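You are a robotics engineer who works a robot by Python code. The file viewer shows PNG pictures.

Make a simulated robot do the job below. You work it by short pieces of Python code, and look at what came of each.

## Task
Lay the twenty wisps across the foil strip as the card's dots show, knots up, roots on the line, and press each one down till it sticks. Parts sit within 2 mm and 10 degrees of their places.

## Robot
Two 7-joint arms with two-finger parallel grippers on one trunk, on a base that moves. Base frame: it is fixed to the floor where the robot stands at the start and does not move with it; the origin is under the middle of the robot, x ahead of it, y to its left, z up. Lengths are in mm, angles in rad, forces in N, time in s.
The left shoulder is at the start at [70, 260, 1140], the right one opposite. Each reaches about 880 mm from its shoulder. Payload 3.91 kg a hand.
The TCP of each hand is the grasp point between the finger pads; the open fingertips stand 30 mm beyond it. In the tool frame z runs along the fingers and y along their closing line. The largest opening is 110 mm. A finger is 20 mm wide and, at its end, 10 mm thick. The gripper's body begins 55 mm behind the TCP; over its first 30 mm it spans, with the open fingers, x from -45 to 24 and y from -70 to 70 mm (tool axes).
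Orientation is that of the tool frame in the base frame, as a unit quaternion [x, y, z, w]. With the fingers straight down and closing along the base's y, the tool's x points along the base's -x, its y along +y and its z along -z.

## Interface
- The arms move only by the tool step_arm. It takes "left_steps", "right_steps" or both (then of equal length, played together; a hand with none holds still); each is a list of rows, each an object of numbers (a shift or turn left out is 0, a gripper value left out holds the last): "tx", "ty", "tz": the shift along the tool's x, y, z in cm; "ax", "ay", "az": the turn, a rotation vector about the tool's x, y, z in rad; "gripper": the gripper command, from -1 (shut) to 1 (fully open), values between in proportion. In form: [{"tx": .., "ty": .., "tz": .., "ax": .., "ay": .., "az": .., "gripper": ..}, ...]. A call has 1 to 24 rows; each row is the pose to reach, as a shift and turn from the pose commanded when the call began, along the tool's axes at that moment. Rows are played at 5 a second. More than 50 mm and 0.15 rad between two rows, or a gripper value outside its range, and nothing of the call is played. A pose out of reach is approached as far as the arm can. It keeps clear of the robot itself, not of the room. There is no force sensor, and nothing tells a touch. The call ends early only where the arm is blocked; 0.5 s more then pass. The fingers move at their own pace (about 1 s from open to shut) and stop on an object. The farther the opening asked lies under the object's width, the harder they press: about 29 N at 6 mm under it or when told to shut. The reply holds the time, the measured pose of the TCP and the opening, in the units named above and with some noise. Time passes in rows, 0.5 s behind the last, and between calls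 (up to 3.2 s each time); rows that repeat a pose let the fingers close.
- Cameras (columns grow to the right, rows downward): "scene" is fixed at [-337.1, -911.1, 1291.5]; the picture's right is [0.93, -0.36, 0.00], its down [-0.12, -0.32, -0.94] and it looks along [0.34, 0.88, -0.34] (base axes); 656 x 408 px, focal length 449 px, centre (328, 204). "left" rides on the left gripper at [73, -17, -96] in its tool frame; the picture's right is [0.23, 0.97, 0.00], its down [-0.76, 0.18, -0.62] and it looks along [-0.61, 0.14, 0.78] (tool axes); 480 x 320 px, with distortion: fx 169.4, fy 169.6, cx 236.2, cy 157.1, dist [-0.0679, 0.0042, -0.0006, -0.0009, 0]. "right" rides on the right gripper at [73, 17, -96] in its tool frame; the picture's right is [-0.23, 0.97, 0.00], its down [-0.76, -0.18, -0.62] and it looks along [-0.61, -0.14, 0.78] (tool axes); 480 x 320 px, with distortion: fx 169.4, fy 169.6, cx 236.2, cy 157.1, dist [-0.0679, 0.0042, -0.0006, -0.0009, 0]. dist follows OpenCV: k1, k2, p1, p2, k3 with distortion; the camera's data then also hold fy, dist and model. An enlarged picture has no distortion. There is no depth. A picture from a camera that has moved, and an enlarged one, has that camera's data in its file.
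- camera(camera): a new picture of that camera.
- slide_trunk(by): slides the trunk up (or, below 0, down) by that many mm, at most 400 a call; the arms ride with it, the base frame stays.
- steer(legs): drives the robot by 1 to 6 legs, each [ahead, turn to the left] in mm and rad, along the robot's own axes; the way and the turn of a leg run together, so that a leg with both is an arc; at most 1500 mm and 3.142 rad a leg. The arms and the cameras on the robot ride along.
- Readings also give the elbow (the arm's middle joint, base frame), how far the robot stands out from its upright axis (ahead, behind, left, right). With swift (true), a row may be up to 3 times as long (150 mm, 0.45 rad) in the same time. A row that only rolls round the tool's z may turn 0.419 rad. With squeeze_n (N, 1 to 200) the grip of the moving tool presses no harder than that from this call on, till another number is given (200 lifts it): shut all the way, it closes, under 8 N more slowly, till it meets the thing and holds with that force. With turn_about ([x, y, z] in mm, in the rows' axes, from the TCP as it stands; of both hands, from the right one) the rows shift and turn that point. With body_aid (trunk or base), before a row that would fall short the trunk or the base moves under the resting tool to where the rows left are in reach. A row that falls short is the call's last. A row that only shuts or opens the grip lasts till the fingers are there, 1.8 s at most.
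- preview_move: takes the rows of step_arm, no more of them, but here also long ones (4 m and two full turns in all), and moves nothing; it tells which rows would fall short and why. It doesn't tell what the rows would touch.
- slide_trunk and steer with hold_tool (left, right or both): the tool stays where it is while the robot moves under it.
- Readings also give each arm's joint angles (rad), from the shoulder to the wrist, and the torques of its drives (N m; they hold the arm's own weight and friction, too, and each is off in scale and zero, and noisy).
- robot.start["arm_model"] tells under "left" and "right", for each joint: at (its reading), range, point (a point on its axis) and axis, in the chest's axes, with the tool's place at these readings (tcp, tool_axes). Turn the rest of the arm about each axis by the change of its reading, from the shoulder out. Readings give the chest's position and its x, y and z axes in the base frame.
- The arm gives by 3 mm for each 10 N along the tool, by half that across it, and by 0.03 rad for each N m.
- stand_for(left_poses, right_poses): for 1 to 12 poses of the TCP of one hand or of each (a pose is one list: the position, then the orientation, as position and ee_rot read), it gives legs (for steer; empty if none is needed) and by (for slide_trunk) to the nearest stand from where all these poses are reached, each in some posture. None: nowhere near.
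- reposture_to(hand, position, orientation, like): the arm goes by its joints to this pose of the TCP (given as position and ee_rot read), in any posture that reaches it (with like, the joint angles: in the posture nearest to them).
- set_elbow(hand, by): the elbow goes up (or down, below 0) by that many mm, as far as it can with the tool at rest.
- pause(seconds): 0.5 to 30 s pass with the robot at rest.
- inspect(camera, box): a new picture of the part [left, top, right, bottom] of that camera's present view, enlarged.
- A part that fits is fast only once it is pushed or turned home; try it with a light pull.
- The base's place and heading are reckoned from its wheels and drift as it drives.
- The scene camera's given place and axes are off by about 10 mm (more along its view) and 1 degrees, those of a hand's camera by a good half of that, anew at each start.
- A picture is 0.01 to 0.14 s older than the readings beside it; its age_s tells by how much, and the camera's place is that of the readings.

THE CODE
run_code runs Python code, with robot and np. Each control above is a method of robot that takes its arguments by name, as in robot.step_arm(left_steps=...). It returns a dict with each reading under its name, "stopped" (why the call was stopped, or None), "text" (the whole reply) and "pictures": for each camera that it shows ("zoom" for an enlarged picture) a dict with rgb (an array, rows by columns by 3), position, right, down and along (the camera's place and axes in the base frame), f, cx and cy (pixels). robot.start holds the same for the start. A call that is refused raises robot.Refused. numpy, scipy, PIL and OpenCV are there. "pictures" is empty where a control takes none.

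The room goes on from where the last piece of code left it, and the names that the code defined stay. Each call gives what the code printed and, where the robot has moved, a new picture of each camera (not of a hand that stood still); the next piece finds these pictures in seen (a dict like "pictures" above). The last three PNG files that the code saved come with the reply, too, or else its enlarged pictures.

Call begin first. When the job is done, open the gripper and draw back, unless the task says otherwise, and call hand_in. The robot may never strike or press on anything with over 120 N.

Request:
begin()

```text
The code runs in /workdir/runs/start0.
time_s: 0.0
left_position: [553.0, 307.2, 1108.8]
left_ee_rot: [0.0, 1.0, 0.0, 0.0]
left_opening: 110.2
left_joint angles: [2.32, 0.501, -2.157, 1.496, -1.461, 0.649, 2.405]
left_joint torques: [21.11, -3.53, 6.75, -2.96, -0.08, -0.01, -0.16]
left_elbow: [334.6, 417.3, 1363.4]
right_position: [375.1, -93.7, 1067.5]
right_ee_rot: [0.0, 1.0, -0.001, -0.001]
right_opening: 110.1
right_joint angles: [2.096, 0.288, -1.466, 2.197, -1.459, 0.553, -2.744]
right_joint torques: [17.59, 0.85, 5.18, -2.18, 0.13, -0.07, -0.21]
right_elbow: [393.7, -337.3, 1328.9]
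trunk travel left (down, up): [-650.0, 290.0]
robot x, y, heading: [5.3, -0.2, 0.001]
stands out: [608.0, 284.0, 503.0, 405.0]
chest position: [0.6, 0.7, 1140.6]
chest axes: [[1.0, 0.0, -0.0002], [0.0, 1.0, -0.0001], [0.0002, 0.0001, 1.0]]
at 0 s; pictures: scene, right, left
```

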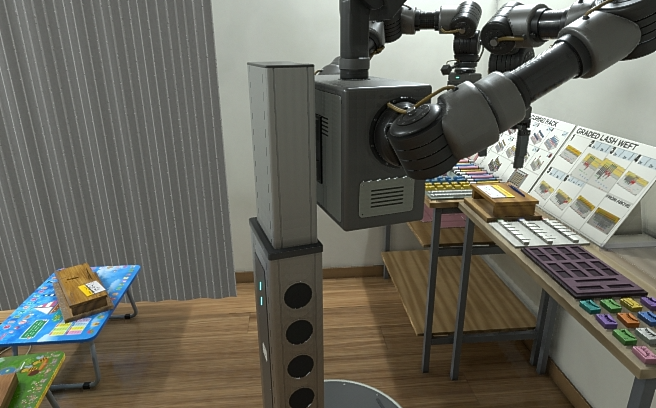

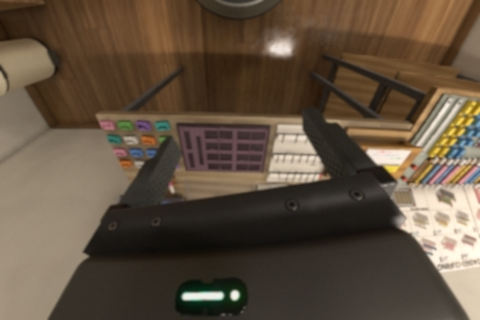

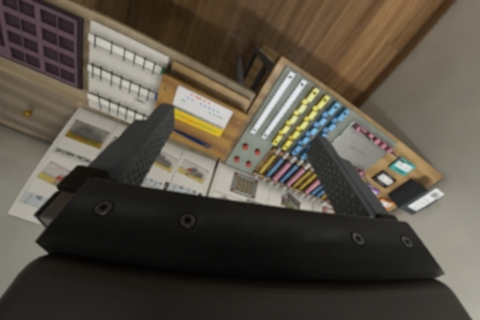

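```python
import numpy as np, json
from PIL import Image
print(robot.start.keys())
print(robot.start['arm_model'])
for k,v in robot.start['pictures'].items():
    print(k,{a:(b if a!='rgb' else b.shape) for a,b in v.items()})
r=robot.inspect(camera='scene',box=[520,110,656,250])
Image.fromarray(r['pictures']['zoom']['rgb']).save('a.png')
print(r['text'])
r=robot.inspect(camera='scene',box=[450,160,610,270])
Image.fromarray(r['pictures']['zoom']['rgb']).save('b.png')
r=robot.inspect(camera='left',box=[80,20,260,160])
Image.fromarray(r['pictures']['zoom']['rgb']).save('c.png')
```

```text
dict_keys(['stopped', 'text', 'time_s', 'left_position', 'left_ee_rot', 'left_opening', 'left_joint angles', 'left_joint torques', 'left_elbow', 'right_position', 'right_ee_rot', 'right_opening', 'right_joint angles', 'right_joint torques', 'right_elbow', 'trunk travel left (down, up)', 'robot x, y, heading', 'stands out', 'chest position', 'chest axes', 'pictures', 'arm_model'])
{'left': {'at': [2.31884, 0.50161, -2.15775, 1.49505, -1.45997, 0.64961, 2.40524], 'range': [[-1.15192, 2.96706], [-0.40143, 2.56563], [-2.56563, 2.56563], [0.03491, 2.51327], [-1.46608, 1.46608], [-2.00713, 2.00713], [-3.00197, 3.00197]], 'point': [[69.8, 187.7, 0.1], [69.8, 260.1, 0.1], [142.7, 314.6, 67.8], [333.7, 419.4, 221.7], [518.4, 275.5, 220.0], [553.2, 307.0, 158.3], [553.2, 307.0, 103.3]], 'axis': [[0.0, -1.0, -0.0001], [-0.6804, -0.0001, 0.7329], [-0.6426, -0.4809, -0.5966], [0.3713, 0.4857, -0.7914], [-0.59, -0.5347, -0.605], [-0.6715, 0.741, -0.0001], [-0.0002, 0.0, 1.0]], 'slides': [False, False, False, False, False, False, False], 'tcp': [553.2, 307.0, -31.7], 'tool_axes': [[-1.0, 0.0, -0.0002], [0.0, 1.0, 0.0], [0.0002, 0.0, -1.0]]}, 'right': {'at': [2.09631, 0.28763, -1.46555, 2.19685, -1.45997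, 0.55379, -2.74436], 'range': [[-1.15192, 2.96706], [-0.40143, 2.56563], [-2.56563, 2.56563], [0.03491, 2.51327], [-1.46608, 1.46608], [-2.00713, 2.00713], [-3.00197, 3.00197]], 'point': [[69.8, -187.9, 0.1], [69.8, -260.2, 0.1], [164.0, -292.4, 54.7], [389.6, -338.0, 189.4], [337.1, -109.9, 183.9], [374.7, -94.1, 118.0], [374.7, -94.1, 63.0]], 'axis': [[0.0, -1.0, -0.0001], [0.5018, 0.0001, -0.865], [0.8295, -0.2837, 0.4812], [-0.5248, -0.1007, 0.8452], [0.7842, 0.329, 0.5261], [-0.3871, 0.922, 0.0004], [0.0, 0.0005, -1.0]], 'slides': [False, False, False, False, False, False, False], 'tcp': [374.7, -94.0, -72.0], 'tool_axes': [[-1.0, -0.0003, 0.0], [-0.0003, 1.0, 0.0005], [0.0, 0.0005, -1.0]]}}
scene {'position': array([-337.1, -911.1, 1291.5]), 'right': array([ 0.933 , -0.3598,  0.    ]), 'down': array([-0.1226, -0.318 , -0.9401]), 'along': array([ 0.3383,  0.8771, -0.3408]), 'f': 449.4, 'cx': 328.0, 'cy': 204.0, 'age_s': 0.12, 'rgb': (408, 656, 3)}
right {'position': array([ 302.9,  -77.1, 1163.7]), 'right': array([0.2259, 0.9741, 0.0014]), 'down': array([ 0.7617, -0.1776,  0.6232]), 'along': array([ 0.6073, -0.1397, -0.7821]), 'f': 169.4, 'cx': 236.2, 'cy': 157.1, 'fy': 169.6, 'dist': array([-0.0679,  0.0042, -0.0006, -0.0009,  0.    ]), 'model': 'radial', 'age_s': 0.131, 'rgb': (320, 480, 3)}
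left {'position': array([ 480.9,  290.9, 1205. ]), 'right': array([-2.270e-01,  9.739e-01, -2.000e-04]), 'down': array([0.7614, 0.1775, 0.6234]), 'along': array([ 0.6073,  0.1414, -0.7818]), 'f': 169.4, 'cx': 236.2, 'cy': 157.1, 'fy': 169.6, 'dist': array([-0.0679,  0.0042, -0.0006, -0.0009,  0.    ]), 'model': 'radial', 'age_s': 0.099, 'rgb': (320, 480, 3)}
2.91 times; it has an f, cx and cy of its own
at 0 s; pictures: a.png, b.png, c.png
```

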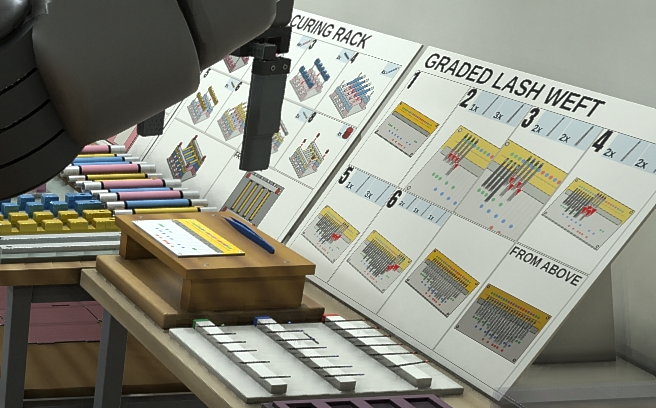

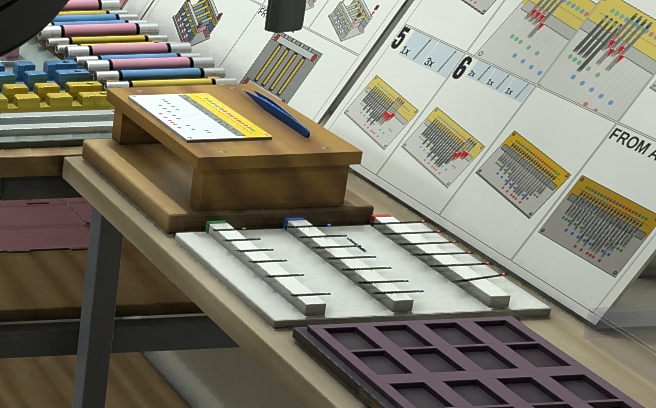

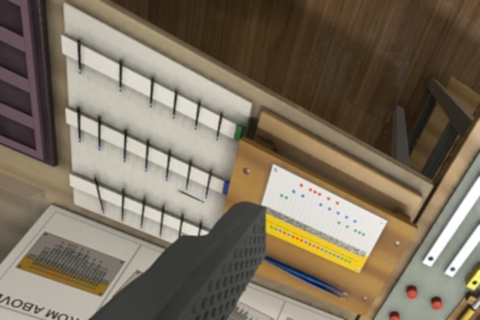

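```python
def zoom(cam,box,name=None):
    r=robot.inspect(camera=cam,box=list(box))
    p=r['pictures']['zoom']
    if name: Image.fromarray(p['rgb']).save(name)
    return p
p=zoom('scene',[560,125,656,185],'a.png')
p=zoom('scene',[530,165,640,235],'b.png')
p=zoom('scene',[460,170,550,226],'c.png')
```

```text
at 0 s; pictures: a.png, b.png, c.png
```

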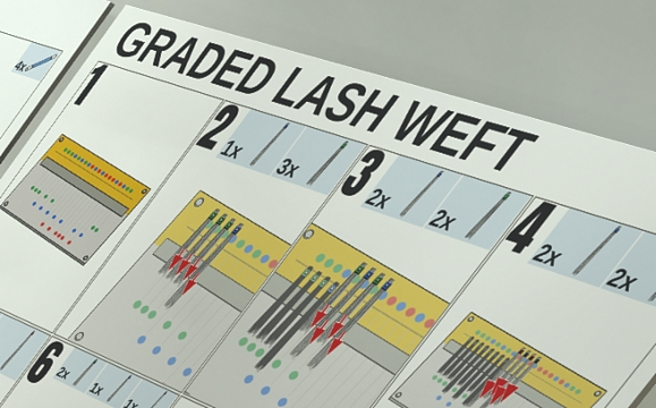

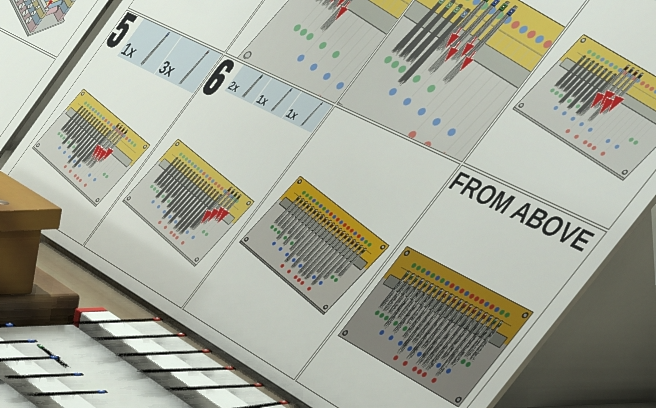

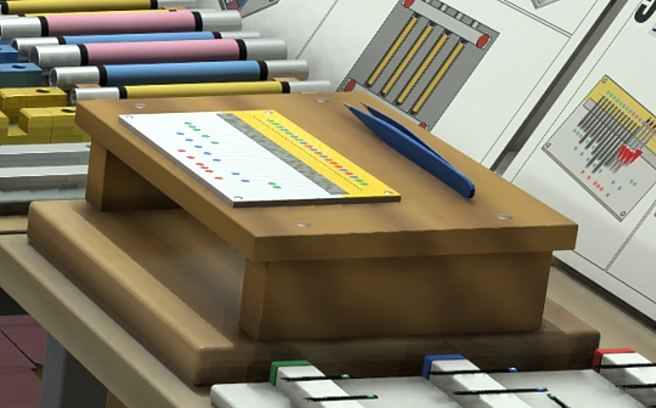

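```python
import cv2
from scipy.spatial.transform import Rotation as Rot
def ray(p,u,v):
    if 'dist' in p and p.get('dist') is not None:
        K=np.array([[p['f'],0,p['cx']],[0,p['fy'],p['cy']],[0,0,1]])
        x,y=cv2.undistortPoints(np.array([[[u,v]]],float),K,np.array(p['dist']))[0,0]
    else:
        x=(u-p['cx'])/p['f']; y=(v-p['cy'])/p.get('fy',p['f'])
    d=p['along']+x*p['right']+y*p['down']
    return np.array(p['position']),d/np.linalg.norm(d)
def tri(rays):
    A=np.zeros((3,3));b=np.zeros(3)
    for o,d in rays:
        M=np.eye(3)-np.outer(d,d);A+=M;b+=M@o
    X=np.linalg.solve(A,b)
    return X,[round(float(np.linalg.norm(np.cross(X-o,d))),2) for o,d in rays]
def onz(p,u,v,z):
    o,d=ray(p,u,v);return o+d*(z-o[2])/d[2]
pl=zoom('left',[80,20,260,160])
ps=zoom('scene',[460,170,550,226])
ps2=zoom('scene',[450,160,610,270])
print({a:b for a,b in pl.items() if a!='rgb'}, pl['rgb'].shape)
np.set_printoptions(precision=2,suppress=True,linewidth=160)
for a,b in [((273,164),(234,205)),((387,220),(120,116)),((359,274),(272,111))]:
    print(tri([ray(pl,*a),ray(ps,*b)]))
for a,b in [((64,3),(275,322)),((252,101),(176,235)),((238,131),(215,224))]:
    print(tri([ray(pl,*a),ray(ps2,*b)]))
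```

```text
{'position': array([ 480.9,  290.9, 1205. ]), 'right': array([-2.270e-01,  9.739e-01, -2.000e-04]), 'down': array([0.7614, 0.1775, 0.6234]), 'along': array([ 0.6073,  0.1414, -0.7818]), 'f': 345.3, 'cx': 393.0, 'cy': 313.4, 'age_s': 0.099} (320, 480, 3)
(array([629.83, 177.72, 811.59]), [17.29, 17.29])
(array([669.04, 311.46, 809.48]), [21.44, 21.44])
(array([752.55, 294.52, 805.51]), [16.95, 16.95])
(array([539.56, -40.48, 751.8 ]), [14.72, 14.72])
(array([588.32, 134.91, 747.64]), [19.59, 19.59])
(array([619.96, 122.3 , 757.  ]), [17.59, 17.59])
at 0 s; pictures: 008_zoom.png, 009_zoom.png, 010_zoom.png
```

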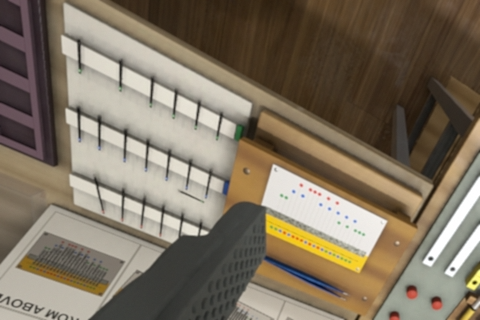

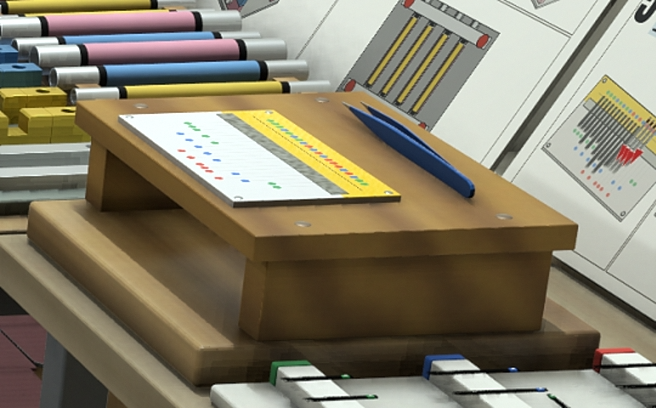

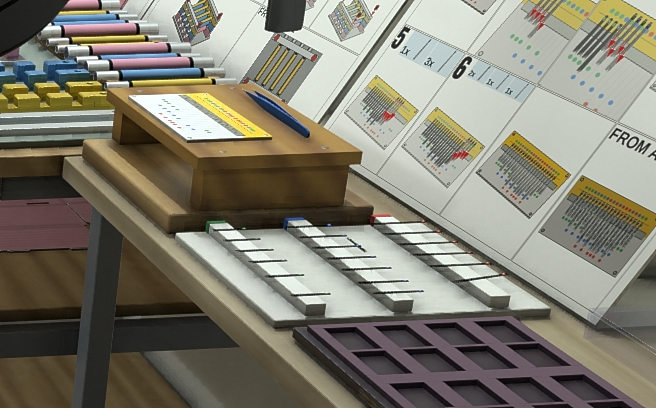

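```python
last={}
cmd={}
def upd(r):
    for k,v in r.items():
        if k not in('pictures','text'): last[k]=v
    return r
upd(robot.start)
def meas(h): return np.array(last[h+'_position'],float),Rot.from_quat(last[h+'_ee_rot'])
for h in('left','right'):
    cmd[h]=meas(h)
cmd['left']=(np.array([553.2,307.1,1108.8]),Rot.from_quat([0,1,0,0]))
DOWN=Rot.from_quat([0,1,0,0])
def ori(yaw=0,pitch=0,roll=0):
    # yaw about base z (deg); pitch about the tool's y; roll about the tool's x
    return Rot.from_euler('z',yaw,degrees=True)*DOWN*Rot.from_euler('y',pitch,degrees=True)*Rot.from_euler('x',roll,degrees=True)
def mkrow(h,P,R,g=None):
    P0,R0=cmd[h]
    t=R0.inv().apply(np.array(P,float)-P0)/10;a=(R0.inv()*R).as_rotvec()
    d=dict(tx=float(t[0]),ty=float(t[1]),tz=float(t[2]),ax=float(a[0]),ay=float(a[1]),az=float(a[2]))
    if g is not None:d['gripper']=float(g)
    return d
def interp(P0,R0,P,R,step=40,astep=0.12,nmin=1):
    P=np.array(P,float);rv=(R0.inv()*R).as_rotvec()
    n=max(nmin,int(np.ceil(np.linalg.norm(P-P0)/step)),int(np.ceil(np.linalg.norm(rv)/astep)))
    return [(P0+(P-P0)*i/n,R0*Rot.from_rotvec(rv*i/n)) for i in range(1,n+1)]
def play(h,poses,g=None,**kw):
    r=None
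    for i in range(0,len(poses),24):
        ch=poses[i:i+24]
        rows=[mkrow(h,c[0],c[1],c[2] if len(c)>2 else g) for c in ch]
        r=upd(robot.step_arm(**{h+'_steps':rows},**kw))
        if r['stopped']:
            print('STOPPED',r['stopped']);print(r['text']);cmd[h]=meas(h);raise RuntimeError('stopped')
        cmd[h]=(np.array(ch[-1][0],float),ch[-1][1])
    return r
def move(h,P,R=None,g=None,step=40,hold=0,**kw):
    P0,R0=cmd[h]
    if R is None:R=R0
    ps=interp(P0,R0,P,R,step)
    ps+=[ps[-1]]*hold
    return play(h,ps,g,**kw)
def rep(h):
    P,R=meas(h);print(h,'meas',P,'err',P-cmd[h][0],'rot err(deg)',np.degrees((R*cmd[h][1].inv()).as_rotvec()),'open',last[h+'_opening'],'t',last['time_s'])
r=move('left',[690,230,960],ori(-15))
rep('left');print(r['text'])
p=zoom('left',[140,20,340,153],'a.png')
```

```text
left meas [689.1 229.7 959. ] err [-0.9 -0.3 -1. ] rot err(deg) [-0.11  0.01  0.3 ] open 110.2 t 1.9
time_s: 1.9
left_position: [689.1, 229.7, 959.0]
left_ee_rot: [0.128, 0.992, -0.001, 0.0]
left_opening: 110.2
left_joint angles: [1.913, 0.077, -2.449, 0.813, -1.136, 0.82, 2.082]
left_joint torques: [28.39, 0.18, 3.85, -4.61, -0.07, -0.06, -0.13]
left_elbow: [431.8, 268.1, 1245.4]
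right_position: [374.7, -93.2, 1067.7]
right_ee_rot: [0.0, 1.0, -0.001, -0.001]
right_opening: 110.1
right_joint angles: [2.094, 0.286, -1.466, 2.197, -1.459, 0.552, -2.744]
right_joint torques: [17.47, 1.32, 5.24, -2.12, 0.18, -0.09, -0.17]
right_elbow: [393.7, -337.3, 1328.9]
left joints allow a turn about the tool's z of: [5.236, -1.222]
trunk travel left (down, up): [-650.0, 290.0]
robot x, y, heading: [5.3, -0.2, 0.001]
stands out: [744.0, 284.0, 350.0, 405.0]
chest position: [-0.4, 1.1, 1140.6]
chest axes: [[1.0, 0.0001, 0.0004], [-0.0001, 1.0, -0.0004], [-0.0004, 0.0004, 1.0]]
at 2 s; pictures: scene, left, a.png
```

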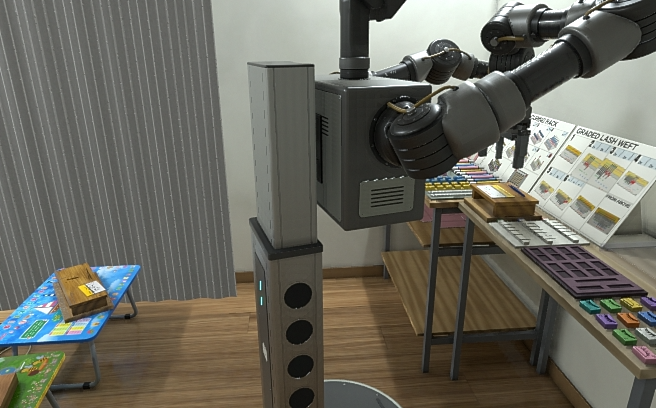

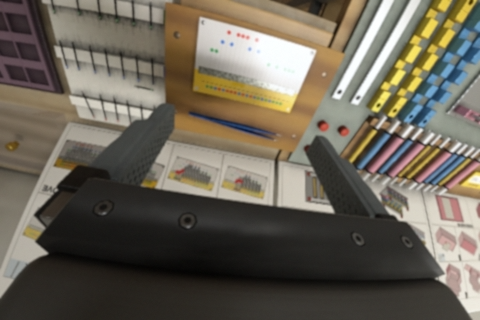

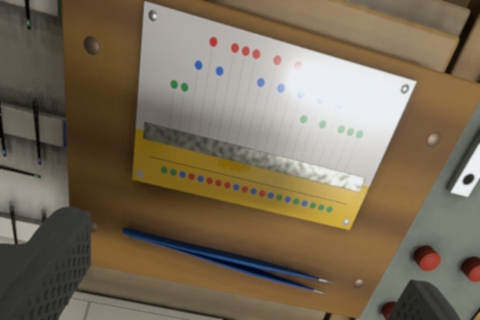

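```python
pA=zoom('left',[180,10,330,115],'a.png')
p=zoom('left',[40,0,200,130],'b.png')
p=zoom('left',[90,70,170,123],'c.png')
```

```text
at 2 s; pictures: a.png, b.png, c.png
```

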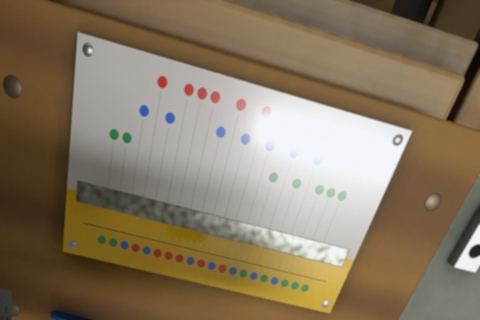

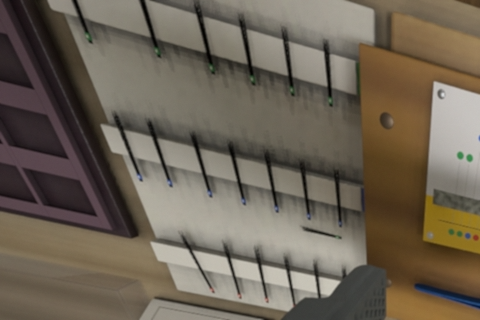

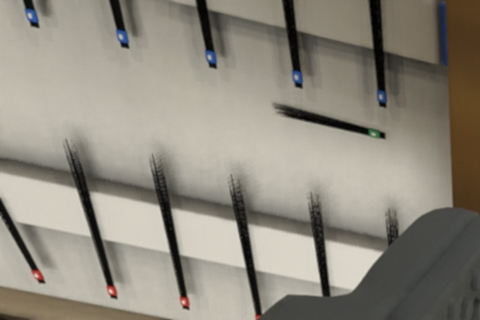

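```python
r=move('left',[690,60,930],ori(-15))
rep('left')
pB=zoom('left',[130,0,370,160],'a.png')
r=move('left',[660,60,1000],ori(-15,-35))
rep('left')
p=zoom('left',[120,20,360,180],'b.png')
```

```text
left meas [689.1  90.  934.6] err [-0.9 30.   4.6] rot err(deg) [-0.11  0.01 -0.17] open 110.2 t 3.6
left meas [ 657.7   89.9 1005.8] err [-2.3 29.9  5.8] rot err(deg) [-0.5  -0.01  0.15] open 110.2 t 5.2
at 5 s; pictures: scene, left, a.png, b.png
```

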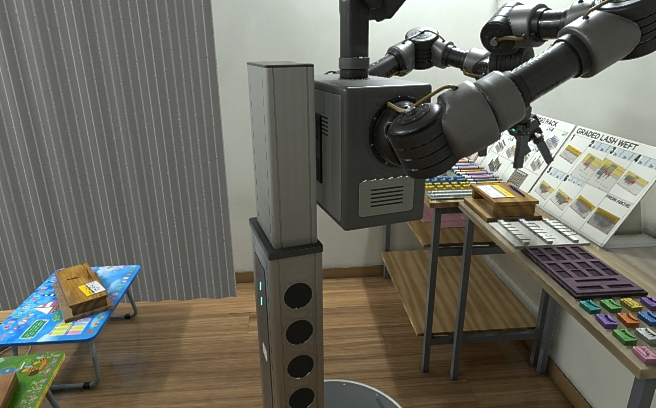

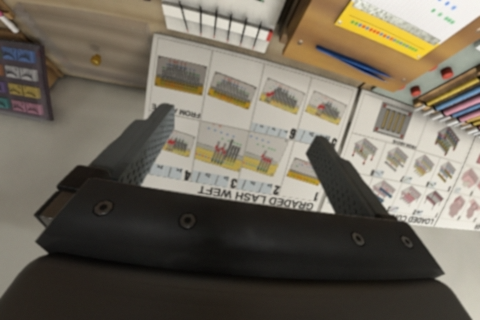

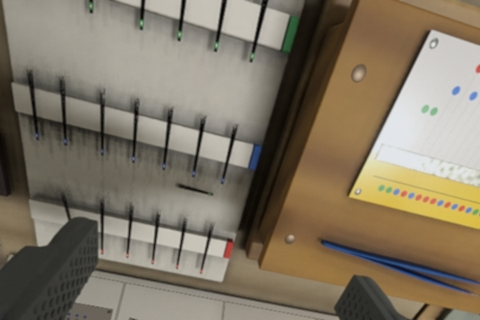

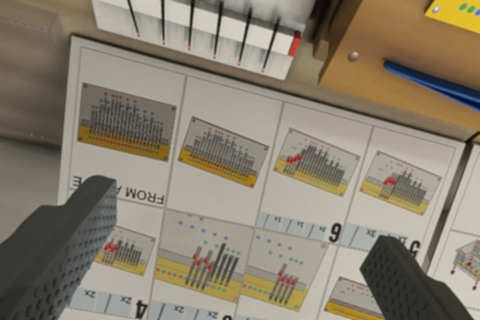

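```python
print(r['text']); print(r.keys())
cmd['left']=meas('left')
pv=robot.preview_move(left_steps=[mkrow('left',[690,60,930],ori(-15)),mkrow('left',[620,-40,800],ori(-15))])
print(pv['text'])
for n,b in zip('abc',[[150,45,260,118],[250,65,360,138],[185,110,295,183]]):
    p=zoom('left',b); Image.fromarray(p['rgb'][::-1,::-1]).resize((960,640),Image.BICUBIC).save(n+'.png')
```

```text
time_s: 5.2
left_position: [657.7, 89.9, 1005.8]
left_ee_rot: [0.122, 0.946, -0.043, 0.299]
left_opening: 110.2
left_joint angles: [1.995, 0.276, -1.974, 1.634, -0.977, -0.155, 2.683]
left_joint torques: [24.11, 0.7, 8.05, -2.39, 0.59, -0.46, -0.22]
left_elbow: [414.6, 335.3, 1280.0]
right_position: [375.2, -93.5, 1067.4]
right_ee_rot: [0.0, 1.0, -0.001, -0.001]
right_opening: 110.1
right_joint angles: [2.094, 0.288, -1.468, 2.197, -1.459, 0.552, -2.744]
right_joint torques: [18.26, 0.36, 5.0, -1.78, 0.17, -0.08, -0.21]
right_elbow: [393.7, -337.3, 1328.9]
left joints allow a turn about the tool's z of: [5.934, -0.349]
trunk travel left (down, up): [-650.0, 290.0]
robot x, y, heading: [5.3, -0.2, 0.001]
stands out: [698.0, 284.0, 409.0, 405.0]
chest position: [0.5, 0.5, 1141.2]
chest axes: [[1.0, 0.0, -0.0001], [0.0, 1.0, -0.0003], [0.0001, 0.0003, 1.0]]
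dict_keys(['stopped', 'text', 'time_s', 'left_position', 'left_ee_rot', 'left_opening', 'left_joint angles', 'left_joint torques', 'left_elbow', 'right_position', 'right_ee_rot', 'right_opening', 'right_joint angles', 'right_joint torques', 'right_elbow', "left joints allow a turn about the tool's z of", 'trunk travel left (down, up)', 'robot x, y, heading', 'stands out', 'chest position', 'chest axes', 'pictures'])
left hand would fall short: row 1 (row 1: joint 3 at its end (1 is at the shoulder); short by 5.0 mm and 0.035 rad; another posture of the arm reaches the last pose; with body_aid the robot looks for a place from which the rows are in reach)
at 5 s; pictures: scene, a.png, b.png, c.png
```

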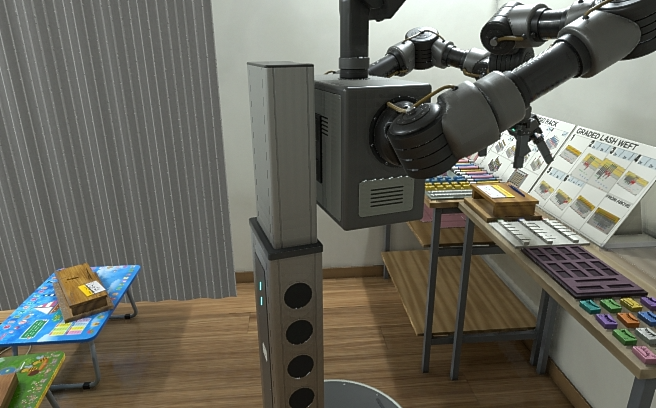

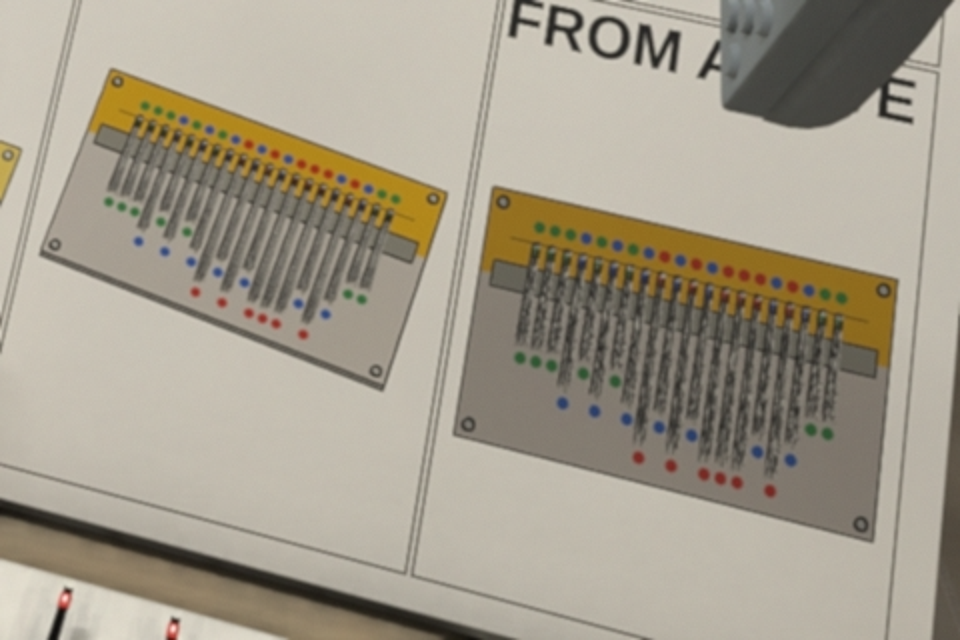

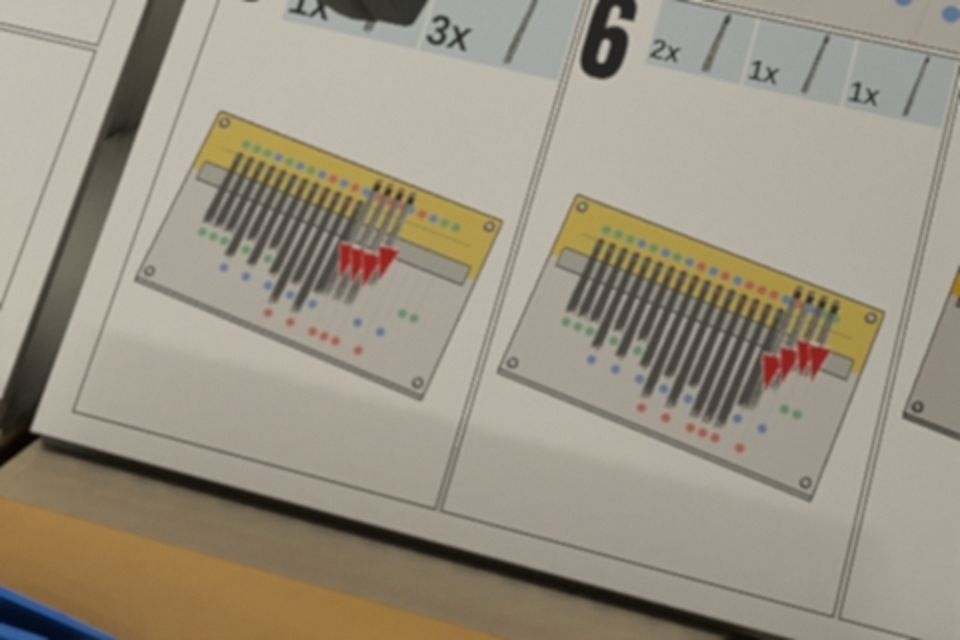

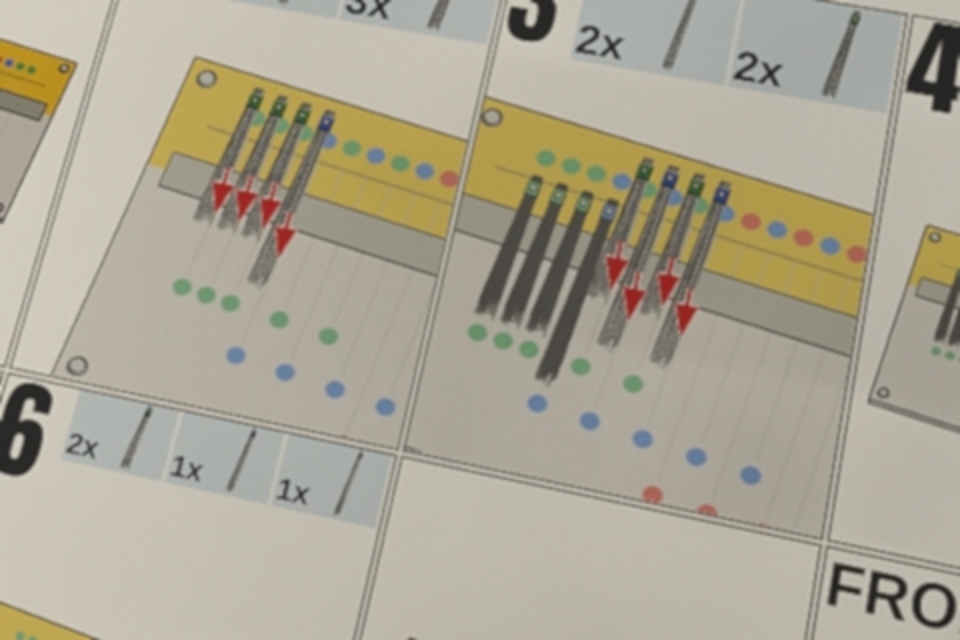

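```python
AM=robot.start['arm_model']
def fk(h,q,full=False):
    m=AM[h];R=np.eye(3);t=np.zeros(3);pts=[];axs=[]
    for i in range(7):
        p=np.array(m['point'][i]);a=np.array(m['axis'][i]);a=a/np.linalg.norm(a)
        pts.append(R@p+t);axs.append(R@a)
        Ri=Rot.from_rotvec(a*(q[i]-m['at'][i])).as_matrix()
        t=t+R@(p-Ri@p);R=R@Ri
    P=R@np.array(m['tcp'])+t;T=R@np.array(m['tool_axes']).T
    if full:return P,T,np.array(pts),np.array(axs)
    return P,T
def chest():
    return np.array(last['chest position']),np.array(last['chest axes']).T
def fkb(h,q=None):
    if q is None:q=last[h+'_joint angles']
    P,T=fk(h,q);c,C=chest();return C@P+c,Rot.from_matrix(C@T)
print(fkb('left')[0],last['left_position'],fkb('right')[0],last['right_position'])
def ik(h,P,R,q0,it=60,center=0.0):
    q=np.array(q0,float);rg=np.array(AM[h]['range']);mid=rg.mean(1);hw=(rg[:,1]-rg[:,0])/2
    for k in range(it):
        p,T,pts,axs=fk(h,q,True)
        e=np.r_[(P-p)/300,Rot.from_matrix(R@T.T).as_rotvec()]
        J=np.vstack([np.cross(axs,p-pts).T/300,axs.T])
        Ji=J.T@np.linalg.inv(J@J.T+1e-4*np.eye(6))
        dq=Ji@e
        if center and k<it-8:
            m=np.minimum(q-rg[:,0],rg[:,1]-q)
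            gq=-np.sign(q-mid)*np.exp(-m/0.15)
            gq=gq/ (np.abs(gq).max()+1e-9)
            dq+=(np.eye(7)-Ji@J)@gq*center*(1-k/it)
        dq*=min(1,0.3/(np.abs(dq).max()+1e-9))
        q=q+dq
    m=np.minimum(q-rg[:,0],rg[:,1]-q)
    return q,np.linalg.norm(e),m
q0=last['left_joint angles']
for (ahead,side,dz) in [(550,-160,-390),(550,-60,-390),(550,50,-390),(550,150,-330),(550,250,-330),(480,-160,-390),(480,0,-390),(480,150,-330),(550,-160,-290),(550,0,-290),(550,150,-230),(480,-160,-290),(480,0,-290),(480,150,-230),(480,-160,-190),(480,150,-130),(550,-160,-190),(550,150,-130)]:
    for pit in(0,):
        q,e,m=ik('left',np.array([70+ahead,260+side,dz+30.]),ori(0,pit).as_matrix(),q0,center=0.2)
        print(ahead,side,dz,pit,q,round(e,3),'min margin',round(m.min(),2),m.argmin()+1,'elbow',fk('left',q,True)[2][3])
```

```text
[ 657.32   89.7  1006.04] [657.7, 89.9, 1005.8] [ 375.42  -93.79 1067.95] [375.2, -93.5, 1067.4]
550 -160 -390 0 [ 1.58  0.03 -2.07  1.02 -1.14  0.26  2.62] 0.0 min margin 0.33 5 elbow [448.99 244.72  -9.85]
550 -60 -390 0 [ 1.61  0.25 -2.1   1.18 -1.1   0.23  2.54] 0.0 min margin 0.36 5 elbow [443.07 329.34   0.43]
550 50 -390 0 [ 1.62  0.45 -2.13  1.19 -1.09  0.24  2.35] 0.0 min margin 0.38 5 elbow [421.93 401.95   2.72]
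550 150 -330 0 [ 1.75  0.6  -2.2   1.15 -1.15  0.35  2.15] 0.0 min margin 0.32 5 elbow [394.76 451.81  42.23]
550 250 -330 0 [ 1.71  0.65 -2.23  0.85 -1.18  0.46  1.83] 0.0 min margin 0.28 5 elbow [386.41 468.16  24.52]
480 -160 -390 0 [ 1.57  0.17 -1.93  1.42 -1.21  0.05  2.84] 0.0 min margin 0.17 7 elbow [447.6  295.32 -12.15]
480 0 -390 0 [ 1.64  0.51 -2.08  1.58 -1.1   0.06  2.64] 0.0 min margin 0.36 7 elbow [413.48 421.03  10.47]
480 150 -330 0 [ 1.82  0.78 -2.18  1.54 -1.14  0.19  2.32] 0.0 min margin 0.32 5 elbow [352.35 507.69  54.78]
550 -160 -290 0 [ 1.8   0.05 -2.1   1.16 -1.17  0.41  2.7 ] 0.0 min margin 0.29 5 elbow [442.68 253.14  71.07]
550 0 -290 0 [ 1.85  0.38 -2.18  1.32 -1.14  0.37  2.52] 0.0 min margin 0.33 5 elbow [421.75 376.45  82.05]
550 150 -230 0 [ 1.98  0.57 -2.3   1.19 -1.23  0.5   2.15] 0.0 min margin 0.24 5 elbow [381.71 445.32 112.04]
480 -160 -290 0 [ 1.79  0.19 -1.94  1.54 -1.25  0.22  2.92] 0.0 min margin 0.08 7 elbow [440.67 301.5   69.86]
480 0 -290 0 [ 1.89  0.52 -2.13  1.69 -1.14  0.23  2.72] 0.0 min margin 0.28 7 elbow [399.67 423.75  92.44]
480 150 -230 0 [ 2.08  0.75 -2.28  1.59 -1.22  0.36  2.34] 0.0 min margin 0.24 5 elbow [334.71 501.19 125.9 ]
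480 -160 -190 0 [ 2.01  0.18 -1.97  1.56 -1.26  0.44  2.94] 0.0 min margin 0.06 7 elbow [416.01 297.97 151.19]
480 150 -130 0 [ 2.31  0.67 -2.38  1.53 -1.3   0.56  2.28] 0.0 min margin 0.17 5 elbow [314.46 478.55 191.28]
550 -160 -190 0 [ 2.01  0.03 -2.17  1.18 -1.19  0.62  2.71] 0.0 min margin 0.28 5 elbow [420.29 245.24 145.22]
550 150 -130 0 [ 2.16  0.48 -2.42  1.1  -1.33  0.7   2.05] 0.0 min margin 0.14 5 elbow [369.56 417.22 172.09]
at 5 s; pictures: none, as the robot has not moved
```

```python
c=[onz(pA,u,v,811) for u,v in[(79,32),(412,130),(331,313),(62,252)]]
print(np.array(c))
for i in range(4):
    d=c[(i+1)%4]-c[i];print(np.linalg.norm(d),np.degrees(np.arctan2(d[1],d[0])))
def play(h,poses,g=None,**kw):
    r=None
    for i in range(0,len(poses),24):
        ch=poses[i:i+24]
        rows=[mkrow(h,c[0],c[1],c[2] if len(c)>2 else g) for c in ch]
        r=upd(robot.step_arm(**{h+'_steps':rows},**kw))
        cmd[h]=(np.array(ch[-1][0],float),ch[-1][1])
        P,R=meas(h)
        if r['stopped'] or 'short' in r['text'] or np.linalg.norm(P-cmd[h][0])>8:
            print('STOPPED',r['stopped']);print(r['text']);print('cmd',cmd[h][0]);cmd[h]=meas(h);raise RuntimeError('stopped')
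    return r
r=move('left',[620,200,980],ori(0));rep('left')
```

```text
[[603.62 190.57 811.  ]
 [640.22 332.6  811.  ]
 [725.37 311.67 811.  ]
 [688.52 167.62 811.  ]]
146.67129454242524 75.54940133641216
87.68598132028663 -13.807219411714204
148.69371915729872 -104.34915573640446
87.94983772427432 164.87344482731453
left meas [621.5 202.  979. ] err [ 1.5  2.  -1. ] rot err(deg) [ 0.34 -0.   -0.11] open 110.2 t 6.8
at 7 s; pictures: scene, left
```

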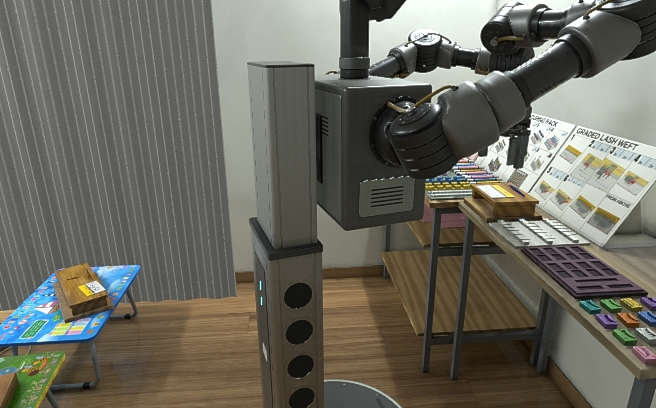

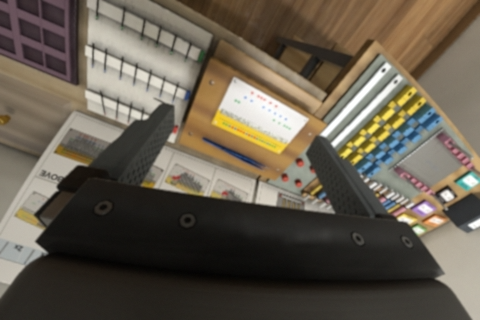

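```python
r=upd(robot.steer(legs=[[0,-0.253]]));print(r['text'])
for h in('left','right'):cmd[h]=meas(h)
```

```text
time_s: 8.5
left_position: [652.6, 41.5, 980.2]
left_ee_rot: [0.125, 0.992, 0.005, 0.001]
left_opening: 110.2
left_joint angles: [1.981, 0.255, -2.082, 1.257, -1.323, 0.492, 2.529]
left_joint torques: [26.06, -0.25, 6.22, -2.29, 0.01, -0.02, -0.1]
left_elbow: [486.9, 216.6, 1277.9]
right_position: [340.2, -183.6, 1067.6]
right_ee_rot: [0.123, 0.992, 0.0, 0.0]
right_opening: 110.1
right_joint angles: [2.093, 0.286, -1.466, 2.199, -1.459, 0.55, -2.742]
right_joint torques: [17.98, 1.1, 5.29, -2.01, 0.19, -0.07, -0.2]
right_elbow: [296.9, -425.5, 1328.9]
trunk travel left (down, up): [-651.0, 289.0]
robot x, y, heading: [-2.8, 3.8, -0.251]
stands out: [675.0, 284.0, 412.0, 406.0]
chest position: [0.4, -0.4, 1141.2]
chest axes: [[0.9694, -0.2456, -0.0001], [0.2456, 0.9694, 0.0007], [0.0, -0.0007, 1.0]]
at 8 s; pictures: scene, right, left
```

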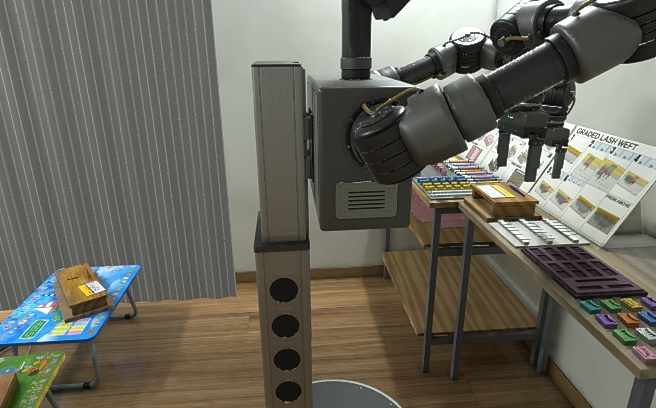

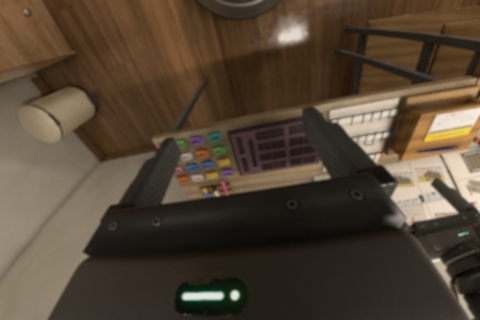

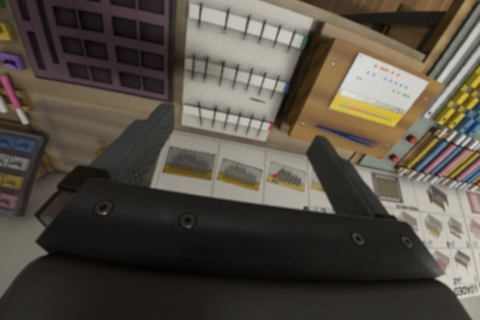

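```python
W=Rot.from_euler('z',-14.5,degrees=True);Wi=W.inv()
def meas(h): return Wi.apply(np.array(last[h+'_position'],float)),Wi*Rot.from_quat(last[h+'_ee_rot'])
def cv(p):
    q=dict(p)
    for k in('position','right','down','along'):q[k]=Wi.apply(np.array(p[k],float))
    return q
def zoom(cam,box,name=None):
    r=upd(robot.inspect(camera=cam,box=[float(b) for b in box]))
    p=cv(r['pictures']['zoom'])
    if name: Image.fromarray(p['rgb']).save(name)
    return p
def shot(cam):
    r=upd(robot.camera(camera=cam));return cv(r['pictures'][cam])
for h in('left','right'):cmd[h]=meas(h);print(h,cmd[h][0],(cmd[h][1]*DOWN.inv()).as_euler('xyz',degrees=True))
print(Wi.apply(np.array(c)))
pts=[(620,200,860),(560,120,790),(560,260,790),(680,260,790),(680,120,790),(620,200,880),(600,340,850),(600,480,850),(640,480,900)]
print(robot.preview_move(left_steps=[mkrow('left',p,ori(0)) for p in pts])['text'])
r=move('left',[630,200,900],ori(0));rep('left');print(last['left_joint angles'])
pB=zoom('left',[130,0,370,160],'a.png')
print(np.array([onz(pB,u,v,755) for u,v in [(240,100)]]))
for i in range(6):
    r=upd(robot.pause(seconds=0.5));print(meas('left')[0],last['left_ee_rot'],last['left_joint angles'],last['chest position'])
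```

```text
left [621.42 203.58 980.2 ] [ 0.58 -0.04  0.14]
right [ 375.33  -92.57 1067.6 ] [0.   0.   0.36]
[[536.68 335.63 811.  ]
 [536.55 482.3  811.  ]
 [624.23 483.36 811.  ]
 [624.62 334.67 811.  ]]
every row is in reach
left meas [628.28 201.42 899.2 ] err [-1.72  1.42 -0.8 ] rot err(deg) [0.33 0.16 0.14] open 110.2 t 9.5
[1.838, 0.248, -2.107, 1.223, -1.216, 0.4, 2.545]
[[563.22 207.69 755.  ]]
[628.76 201.55 899.5 ] [0.125, 0.992, 0.002, 0.0] [1.838, 0.248, -2.107, 1.222, -1.216, 0.4, 2.543] [0.8, -0.2, 1142.1]
[628.67 201.52 899.6 ] [0.125, 0.992, 0.002, 0.0] [1.838, 0.248, -2.107, 1.222, -1.216, 0.4, 2.543] [0.8, -0.1, 1142.1]
[628.67 201.52 899.6 ] [0.125, 0.992, 0.002, 0.0] [1.838, 0.248, -2.107, 1.222, -1.216, 0.4, 2.543] [0.8, -0.1, 1142.1]
[628.67 201.52 899.6 ] [0.125, 0.992, 0.002, 0.0] [1.838, 0.248, -2.107, 1.222, -1.216, 0.4, 2.543] [0.8, -0.1, 1142.1]
[628.67 201.52 899.6 ] [0.125, 0.992, 0.002, 0.0] [1.838, 0.248, -2.107, 1.222, -1.216, 0.4, 2.543] [0.8, -0.1, 1142.1]
[628.67 201.52 899.6 ] [0.125, 0.992, 0.002, 0.0] [1.838, 0.248, -2.107, 1.222, -1.216, 0.4, 2.543] [0.8, -0.1, 1142.1]
at 13 s; pictures: scene, left, a.png
```

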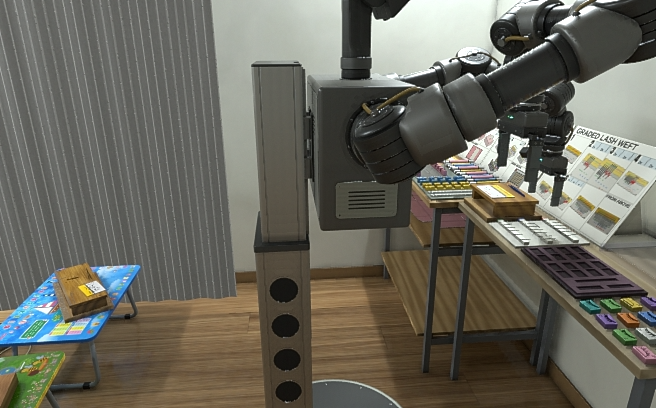

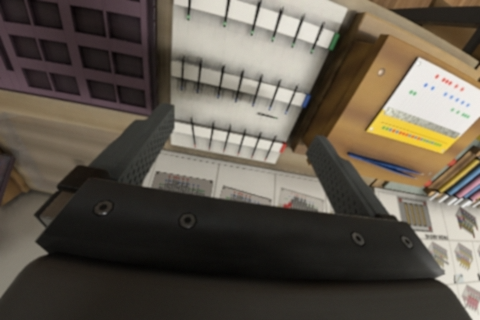

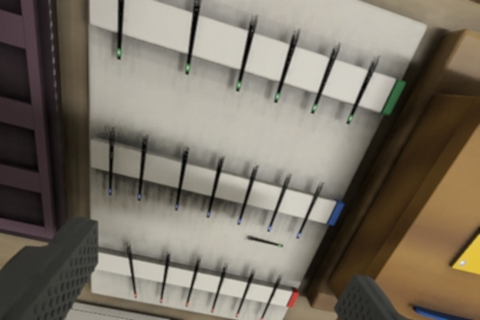

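```python
def proj(p,X):
    d=np.atleast_2d(X)-p['position'];z=d@p['along'];x=d@p['right']/z;y=d@p['down']/z
    if p.get('dist') is not None:
        k1,k2,p1,p2,k3=p['dist'];r2=x*x+y*y;s=1+k1*r2+k2*r2**2+k3*r2**3
        x,y=x*s+2*p1*x*y+p2*(r2+2*x*x),y*s+p1*(r2+2*y*y)+2*p2*x*y
    return np.c_[p['f']*x+p['cx'],p.get('fy',p['f'])*y+p['cy']]
def zoomat(cam,X,w=80,name=None,full=None,scale=1):
    if full is None: full=shot(cam)
    u,v=proj(full,np.array(X,float))[0];H,Wd=full['rgb'].shape[:2];h=w*H/Wd
    l=np.clip(u-w/2,0,Wd-w);t=np.clip(v-h/2,0,H-h)
    p=zoom(cam,[l,t,l+w,t+h])
    if name:
        im=Image.fromarray(p['rgb']);im.resize((im.width*scale,im.height*scale),Image.BICUBIC).save(name)
    return p
print([onz(pB,u,v,z) for u,v,z in [(248,238,750),(282,245,750),(238,88,758),(255,15,758),(209,216,758),(222,157,758)]])
r=move('left',[630,205,835],ori(0));rep('left')
f=shot('left')
p1=zoomat('left',onz(pB,265,241,750),80,'a.png',f,2)
p2=zoomat('left',onz(pB,215,195,758),80,'b.png',f,2)
p3=zoomat('left',onz(pB,140,170,758),80,'c.png',f,2)
```

```text
[array([655.97, 243.71, 750.  ]), array([655.39, 275.13, 750.  ]), array([557.45, 204.34, 758.  ]), array([523.47, 204.18, 758.  ]), array([641.92, 205.37, 758.  ]), array([598.05, 204.58, 758.  ])]
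left meas [631.58 207.03 834.6 ] err [ 1.58  2.03 -0.4 ] rot err(deg) [0.33 0.16 0.14] open 110.2 t 13.4
at 13 s; pictures: scene, left, a.png, b.png, c.png
```

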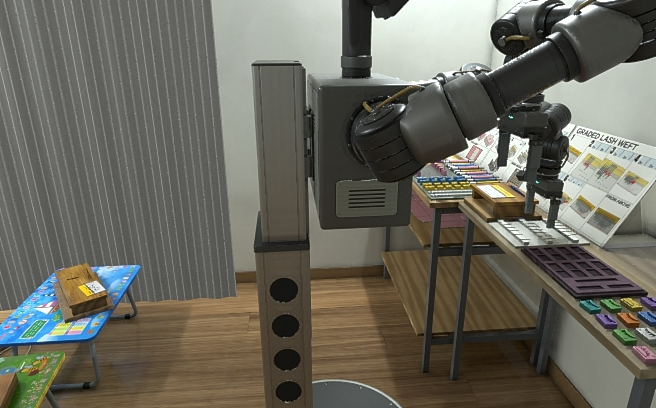

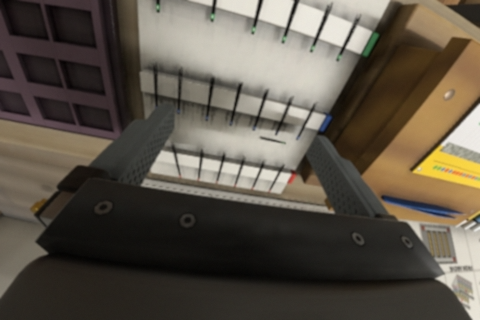

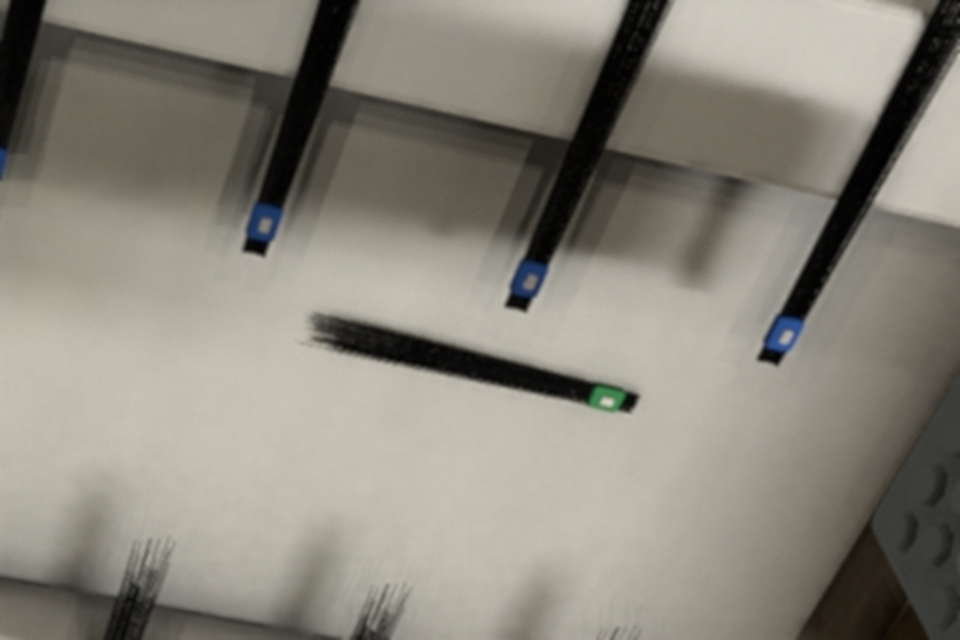

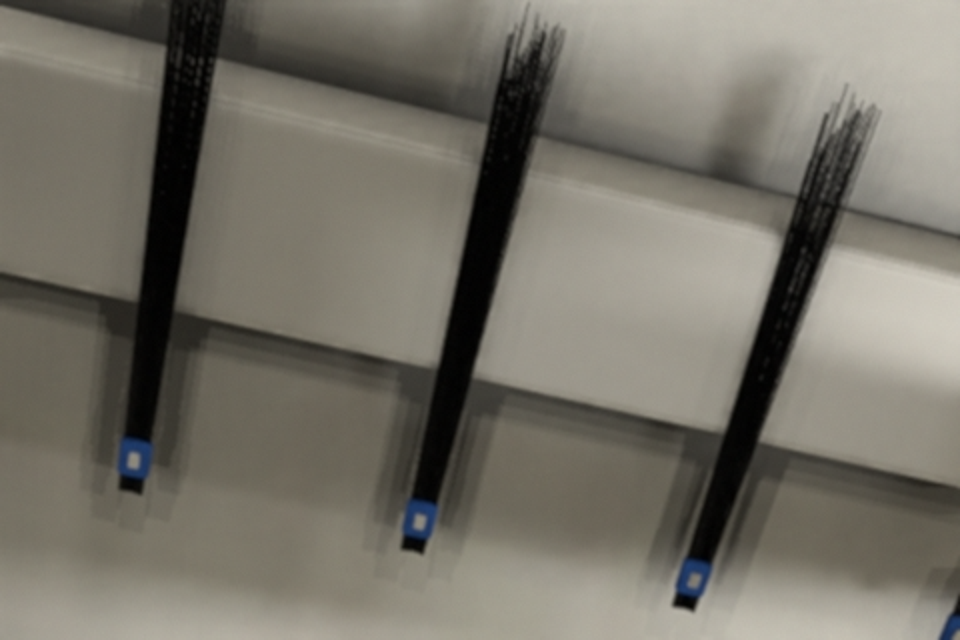

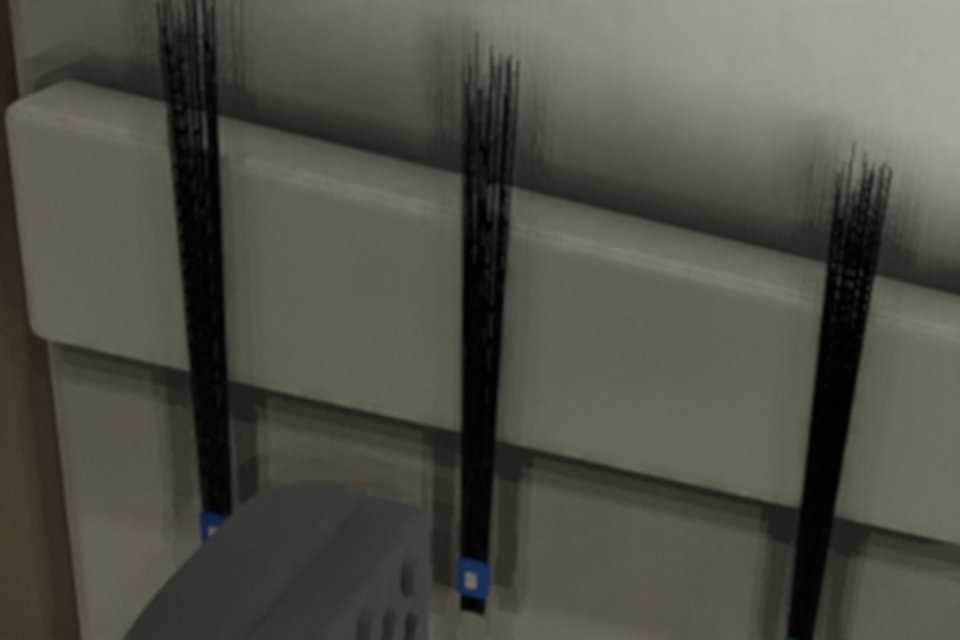

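```python
move('left',[620,220,900],ori(0))
views=[]
def boxfor(full,X,pad=6):
    uv=proj(full,X);H,Wd=full['rgb'].shape[:2]
    l,t=uv.min(0)-pad;r_,b=uv.max(0)+pad
    w=max(r_-l,(b-t)*Wd/H,Wd/6);w=min(w,Wd);h=w*H/Wd
    cu,cv_=(l+r_)/2,(t+b)/2
    l=np.clip(cu-w/2,0,Wd-w);t=np.clip(cv_-h/2,0,H-h)
    return [l,t,l+w,t+h]
CARD=np.array([[536,335,811],[536,483,811],[624,483,811],[624,335,811.]])
def zoomon(cam,X,pad=6,full=None):
    if full is None: full=shot(cam)
    p=zoom(cam,boxfor(full,X,pad));p['tcp']=meas(cam) if cam!='scene' else None;p['cmd']=cmd.get(cam);p['q']=last.get(cam+'_joint angles');p['chest']=chest()
    return p
for P,R in [([580,410,890],ori(0)),([570,380,875],ori(0)),([560,440,875],ori(0)),([600,410,930],ori(0)),([580,410,885],ori(-30)),([580,410,885],ori(20)),([590,410,885],ori(0,20)),([570,410,890],ori(0,0,15)),([570,410,890],ori(0,0,-15)),([560,410,880],ori(0,-15))]:
    move('left',P,R,hold=1);rep('left')
    views.append(zoomon('left',CARD))
def sheet(ims,name,cols=3):
    ims=[i['rgb'] if isinstance(i,dict) else i for i in ims]
    h=max(i.shape[0] for i in ims);w=max(i.shape[1] for i in ims);rows=(len(ims)+cols-1)//cols
    S=np.zeros((rows*h,cols*w,3),np.uint8)
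    for k,i in enumerate(ims):S[k//cols*h:k//cols*h+i.shape[0],k%cols*w:k%cols*w+i.shape[1]]=i
    Image.fromarray(S).save(name)
sheet(views,'a.png')
```

```text
left meas [578.58 411.57 888.5 ] err [-1.42  1.57 -1.5 ] rot err(deg) [0.23 0.03 0.02] open 110.2 t 16.1
left meas [568.67 380.81 874.  ] err [-1.33  0.81 -1.  ] rot err(deg) [0.23 0.03 0.14] open 110.2 t 16.9
left meas [558.56 440.27 875.7 ] err [-1.44  0.27  0.7 ] rot err(deg) [0.23 0.03 0.02] open 110.2 t 17.8
left meas [599.22 411.23 929.4 ] err [-0.78  1.23 -0.6 ] rot err(deg) [0.23 0.03 0.14] open 110.2 t 18.8
left meas [580.55 411.15 884.6 ] err [ 0.55  1.15 -0.4 ] rot err(deg) [0.14 0.21 0.09] open 110.2 t 20.2
left meas [579.92 411.2  884.8 ] err [-0.08  1.2  -0.2 ] rot err(deg) [-0.18  0.18  0.12] open 110.2 t 22.2
left meas [588.48 410.42 883.9 ] err [-1.52  0.42 -1.1 ] rot err(deg) [ 0.23 -0.23 -0.24] open 110.2 t 24.0
left meas [568.52 410.52 890.4 ] err [-1.48  0.52  0.4 ] rot err(deg) [-0.2   0.17  0.1 ] open 110.2 t 25.6
left meas [568.78 411.11 889.3 ] err [-1.22  1.11 -0.7 ] rot err(deg) [-0.05 -0.07  0.01] open 110.2 t 27.4
left meas [560.94 409.08 880.1 ] err [ 0.94 -0.92  0.1 ] rot err(deg) [-0.01  0.29  0.25] open 110.2 t 28.9
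at 29 s; pictures: scene, left, a.png
```

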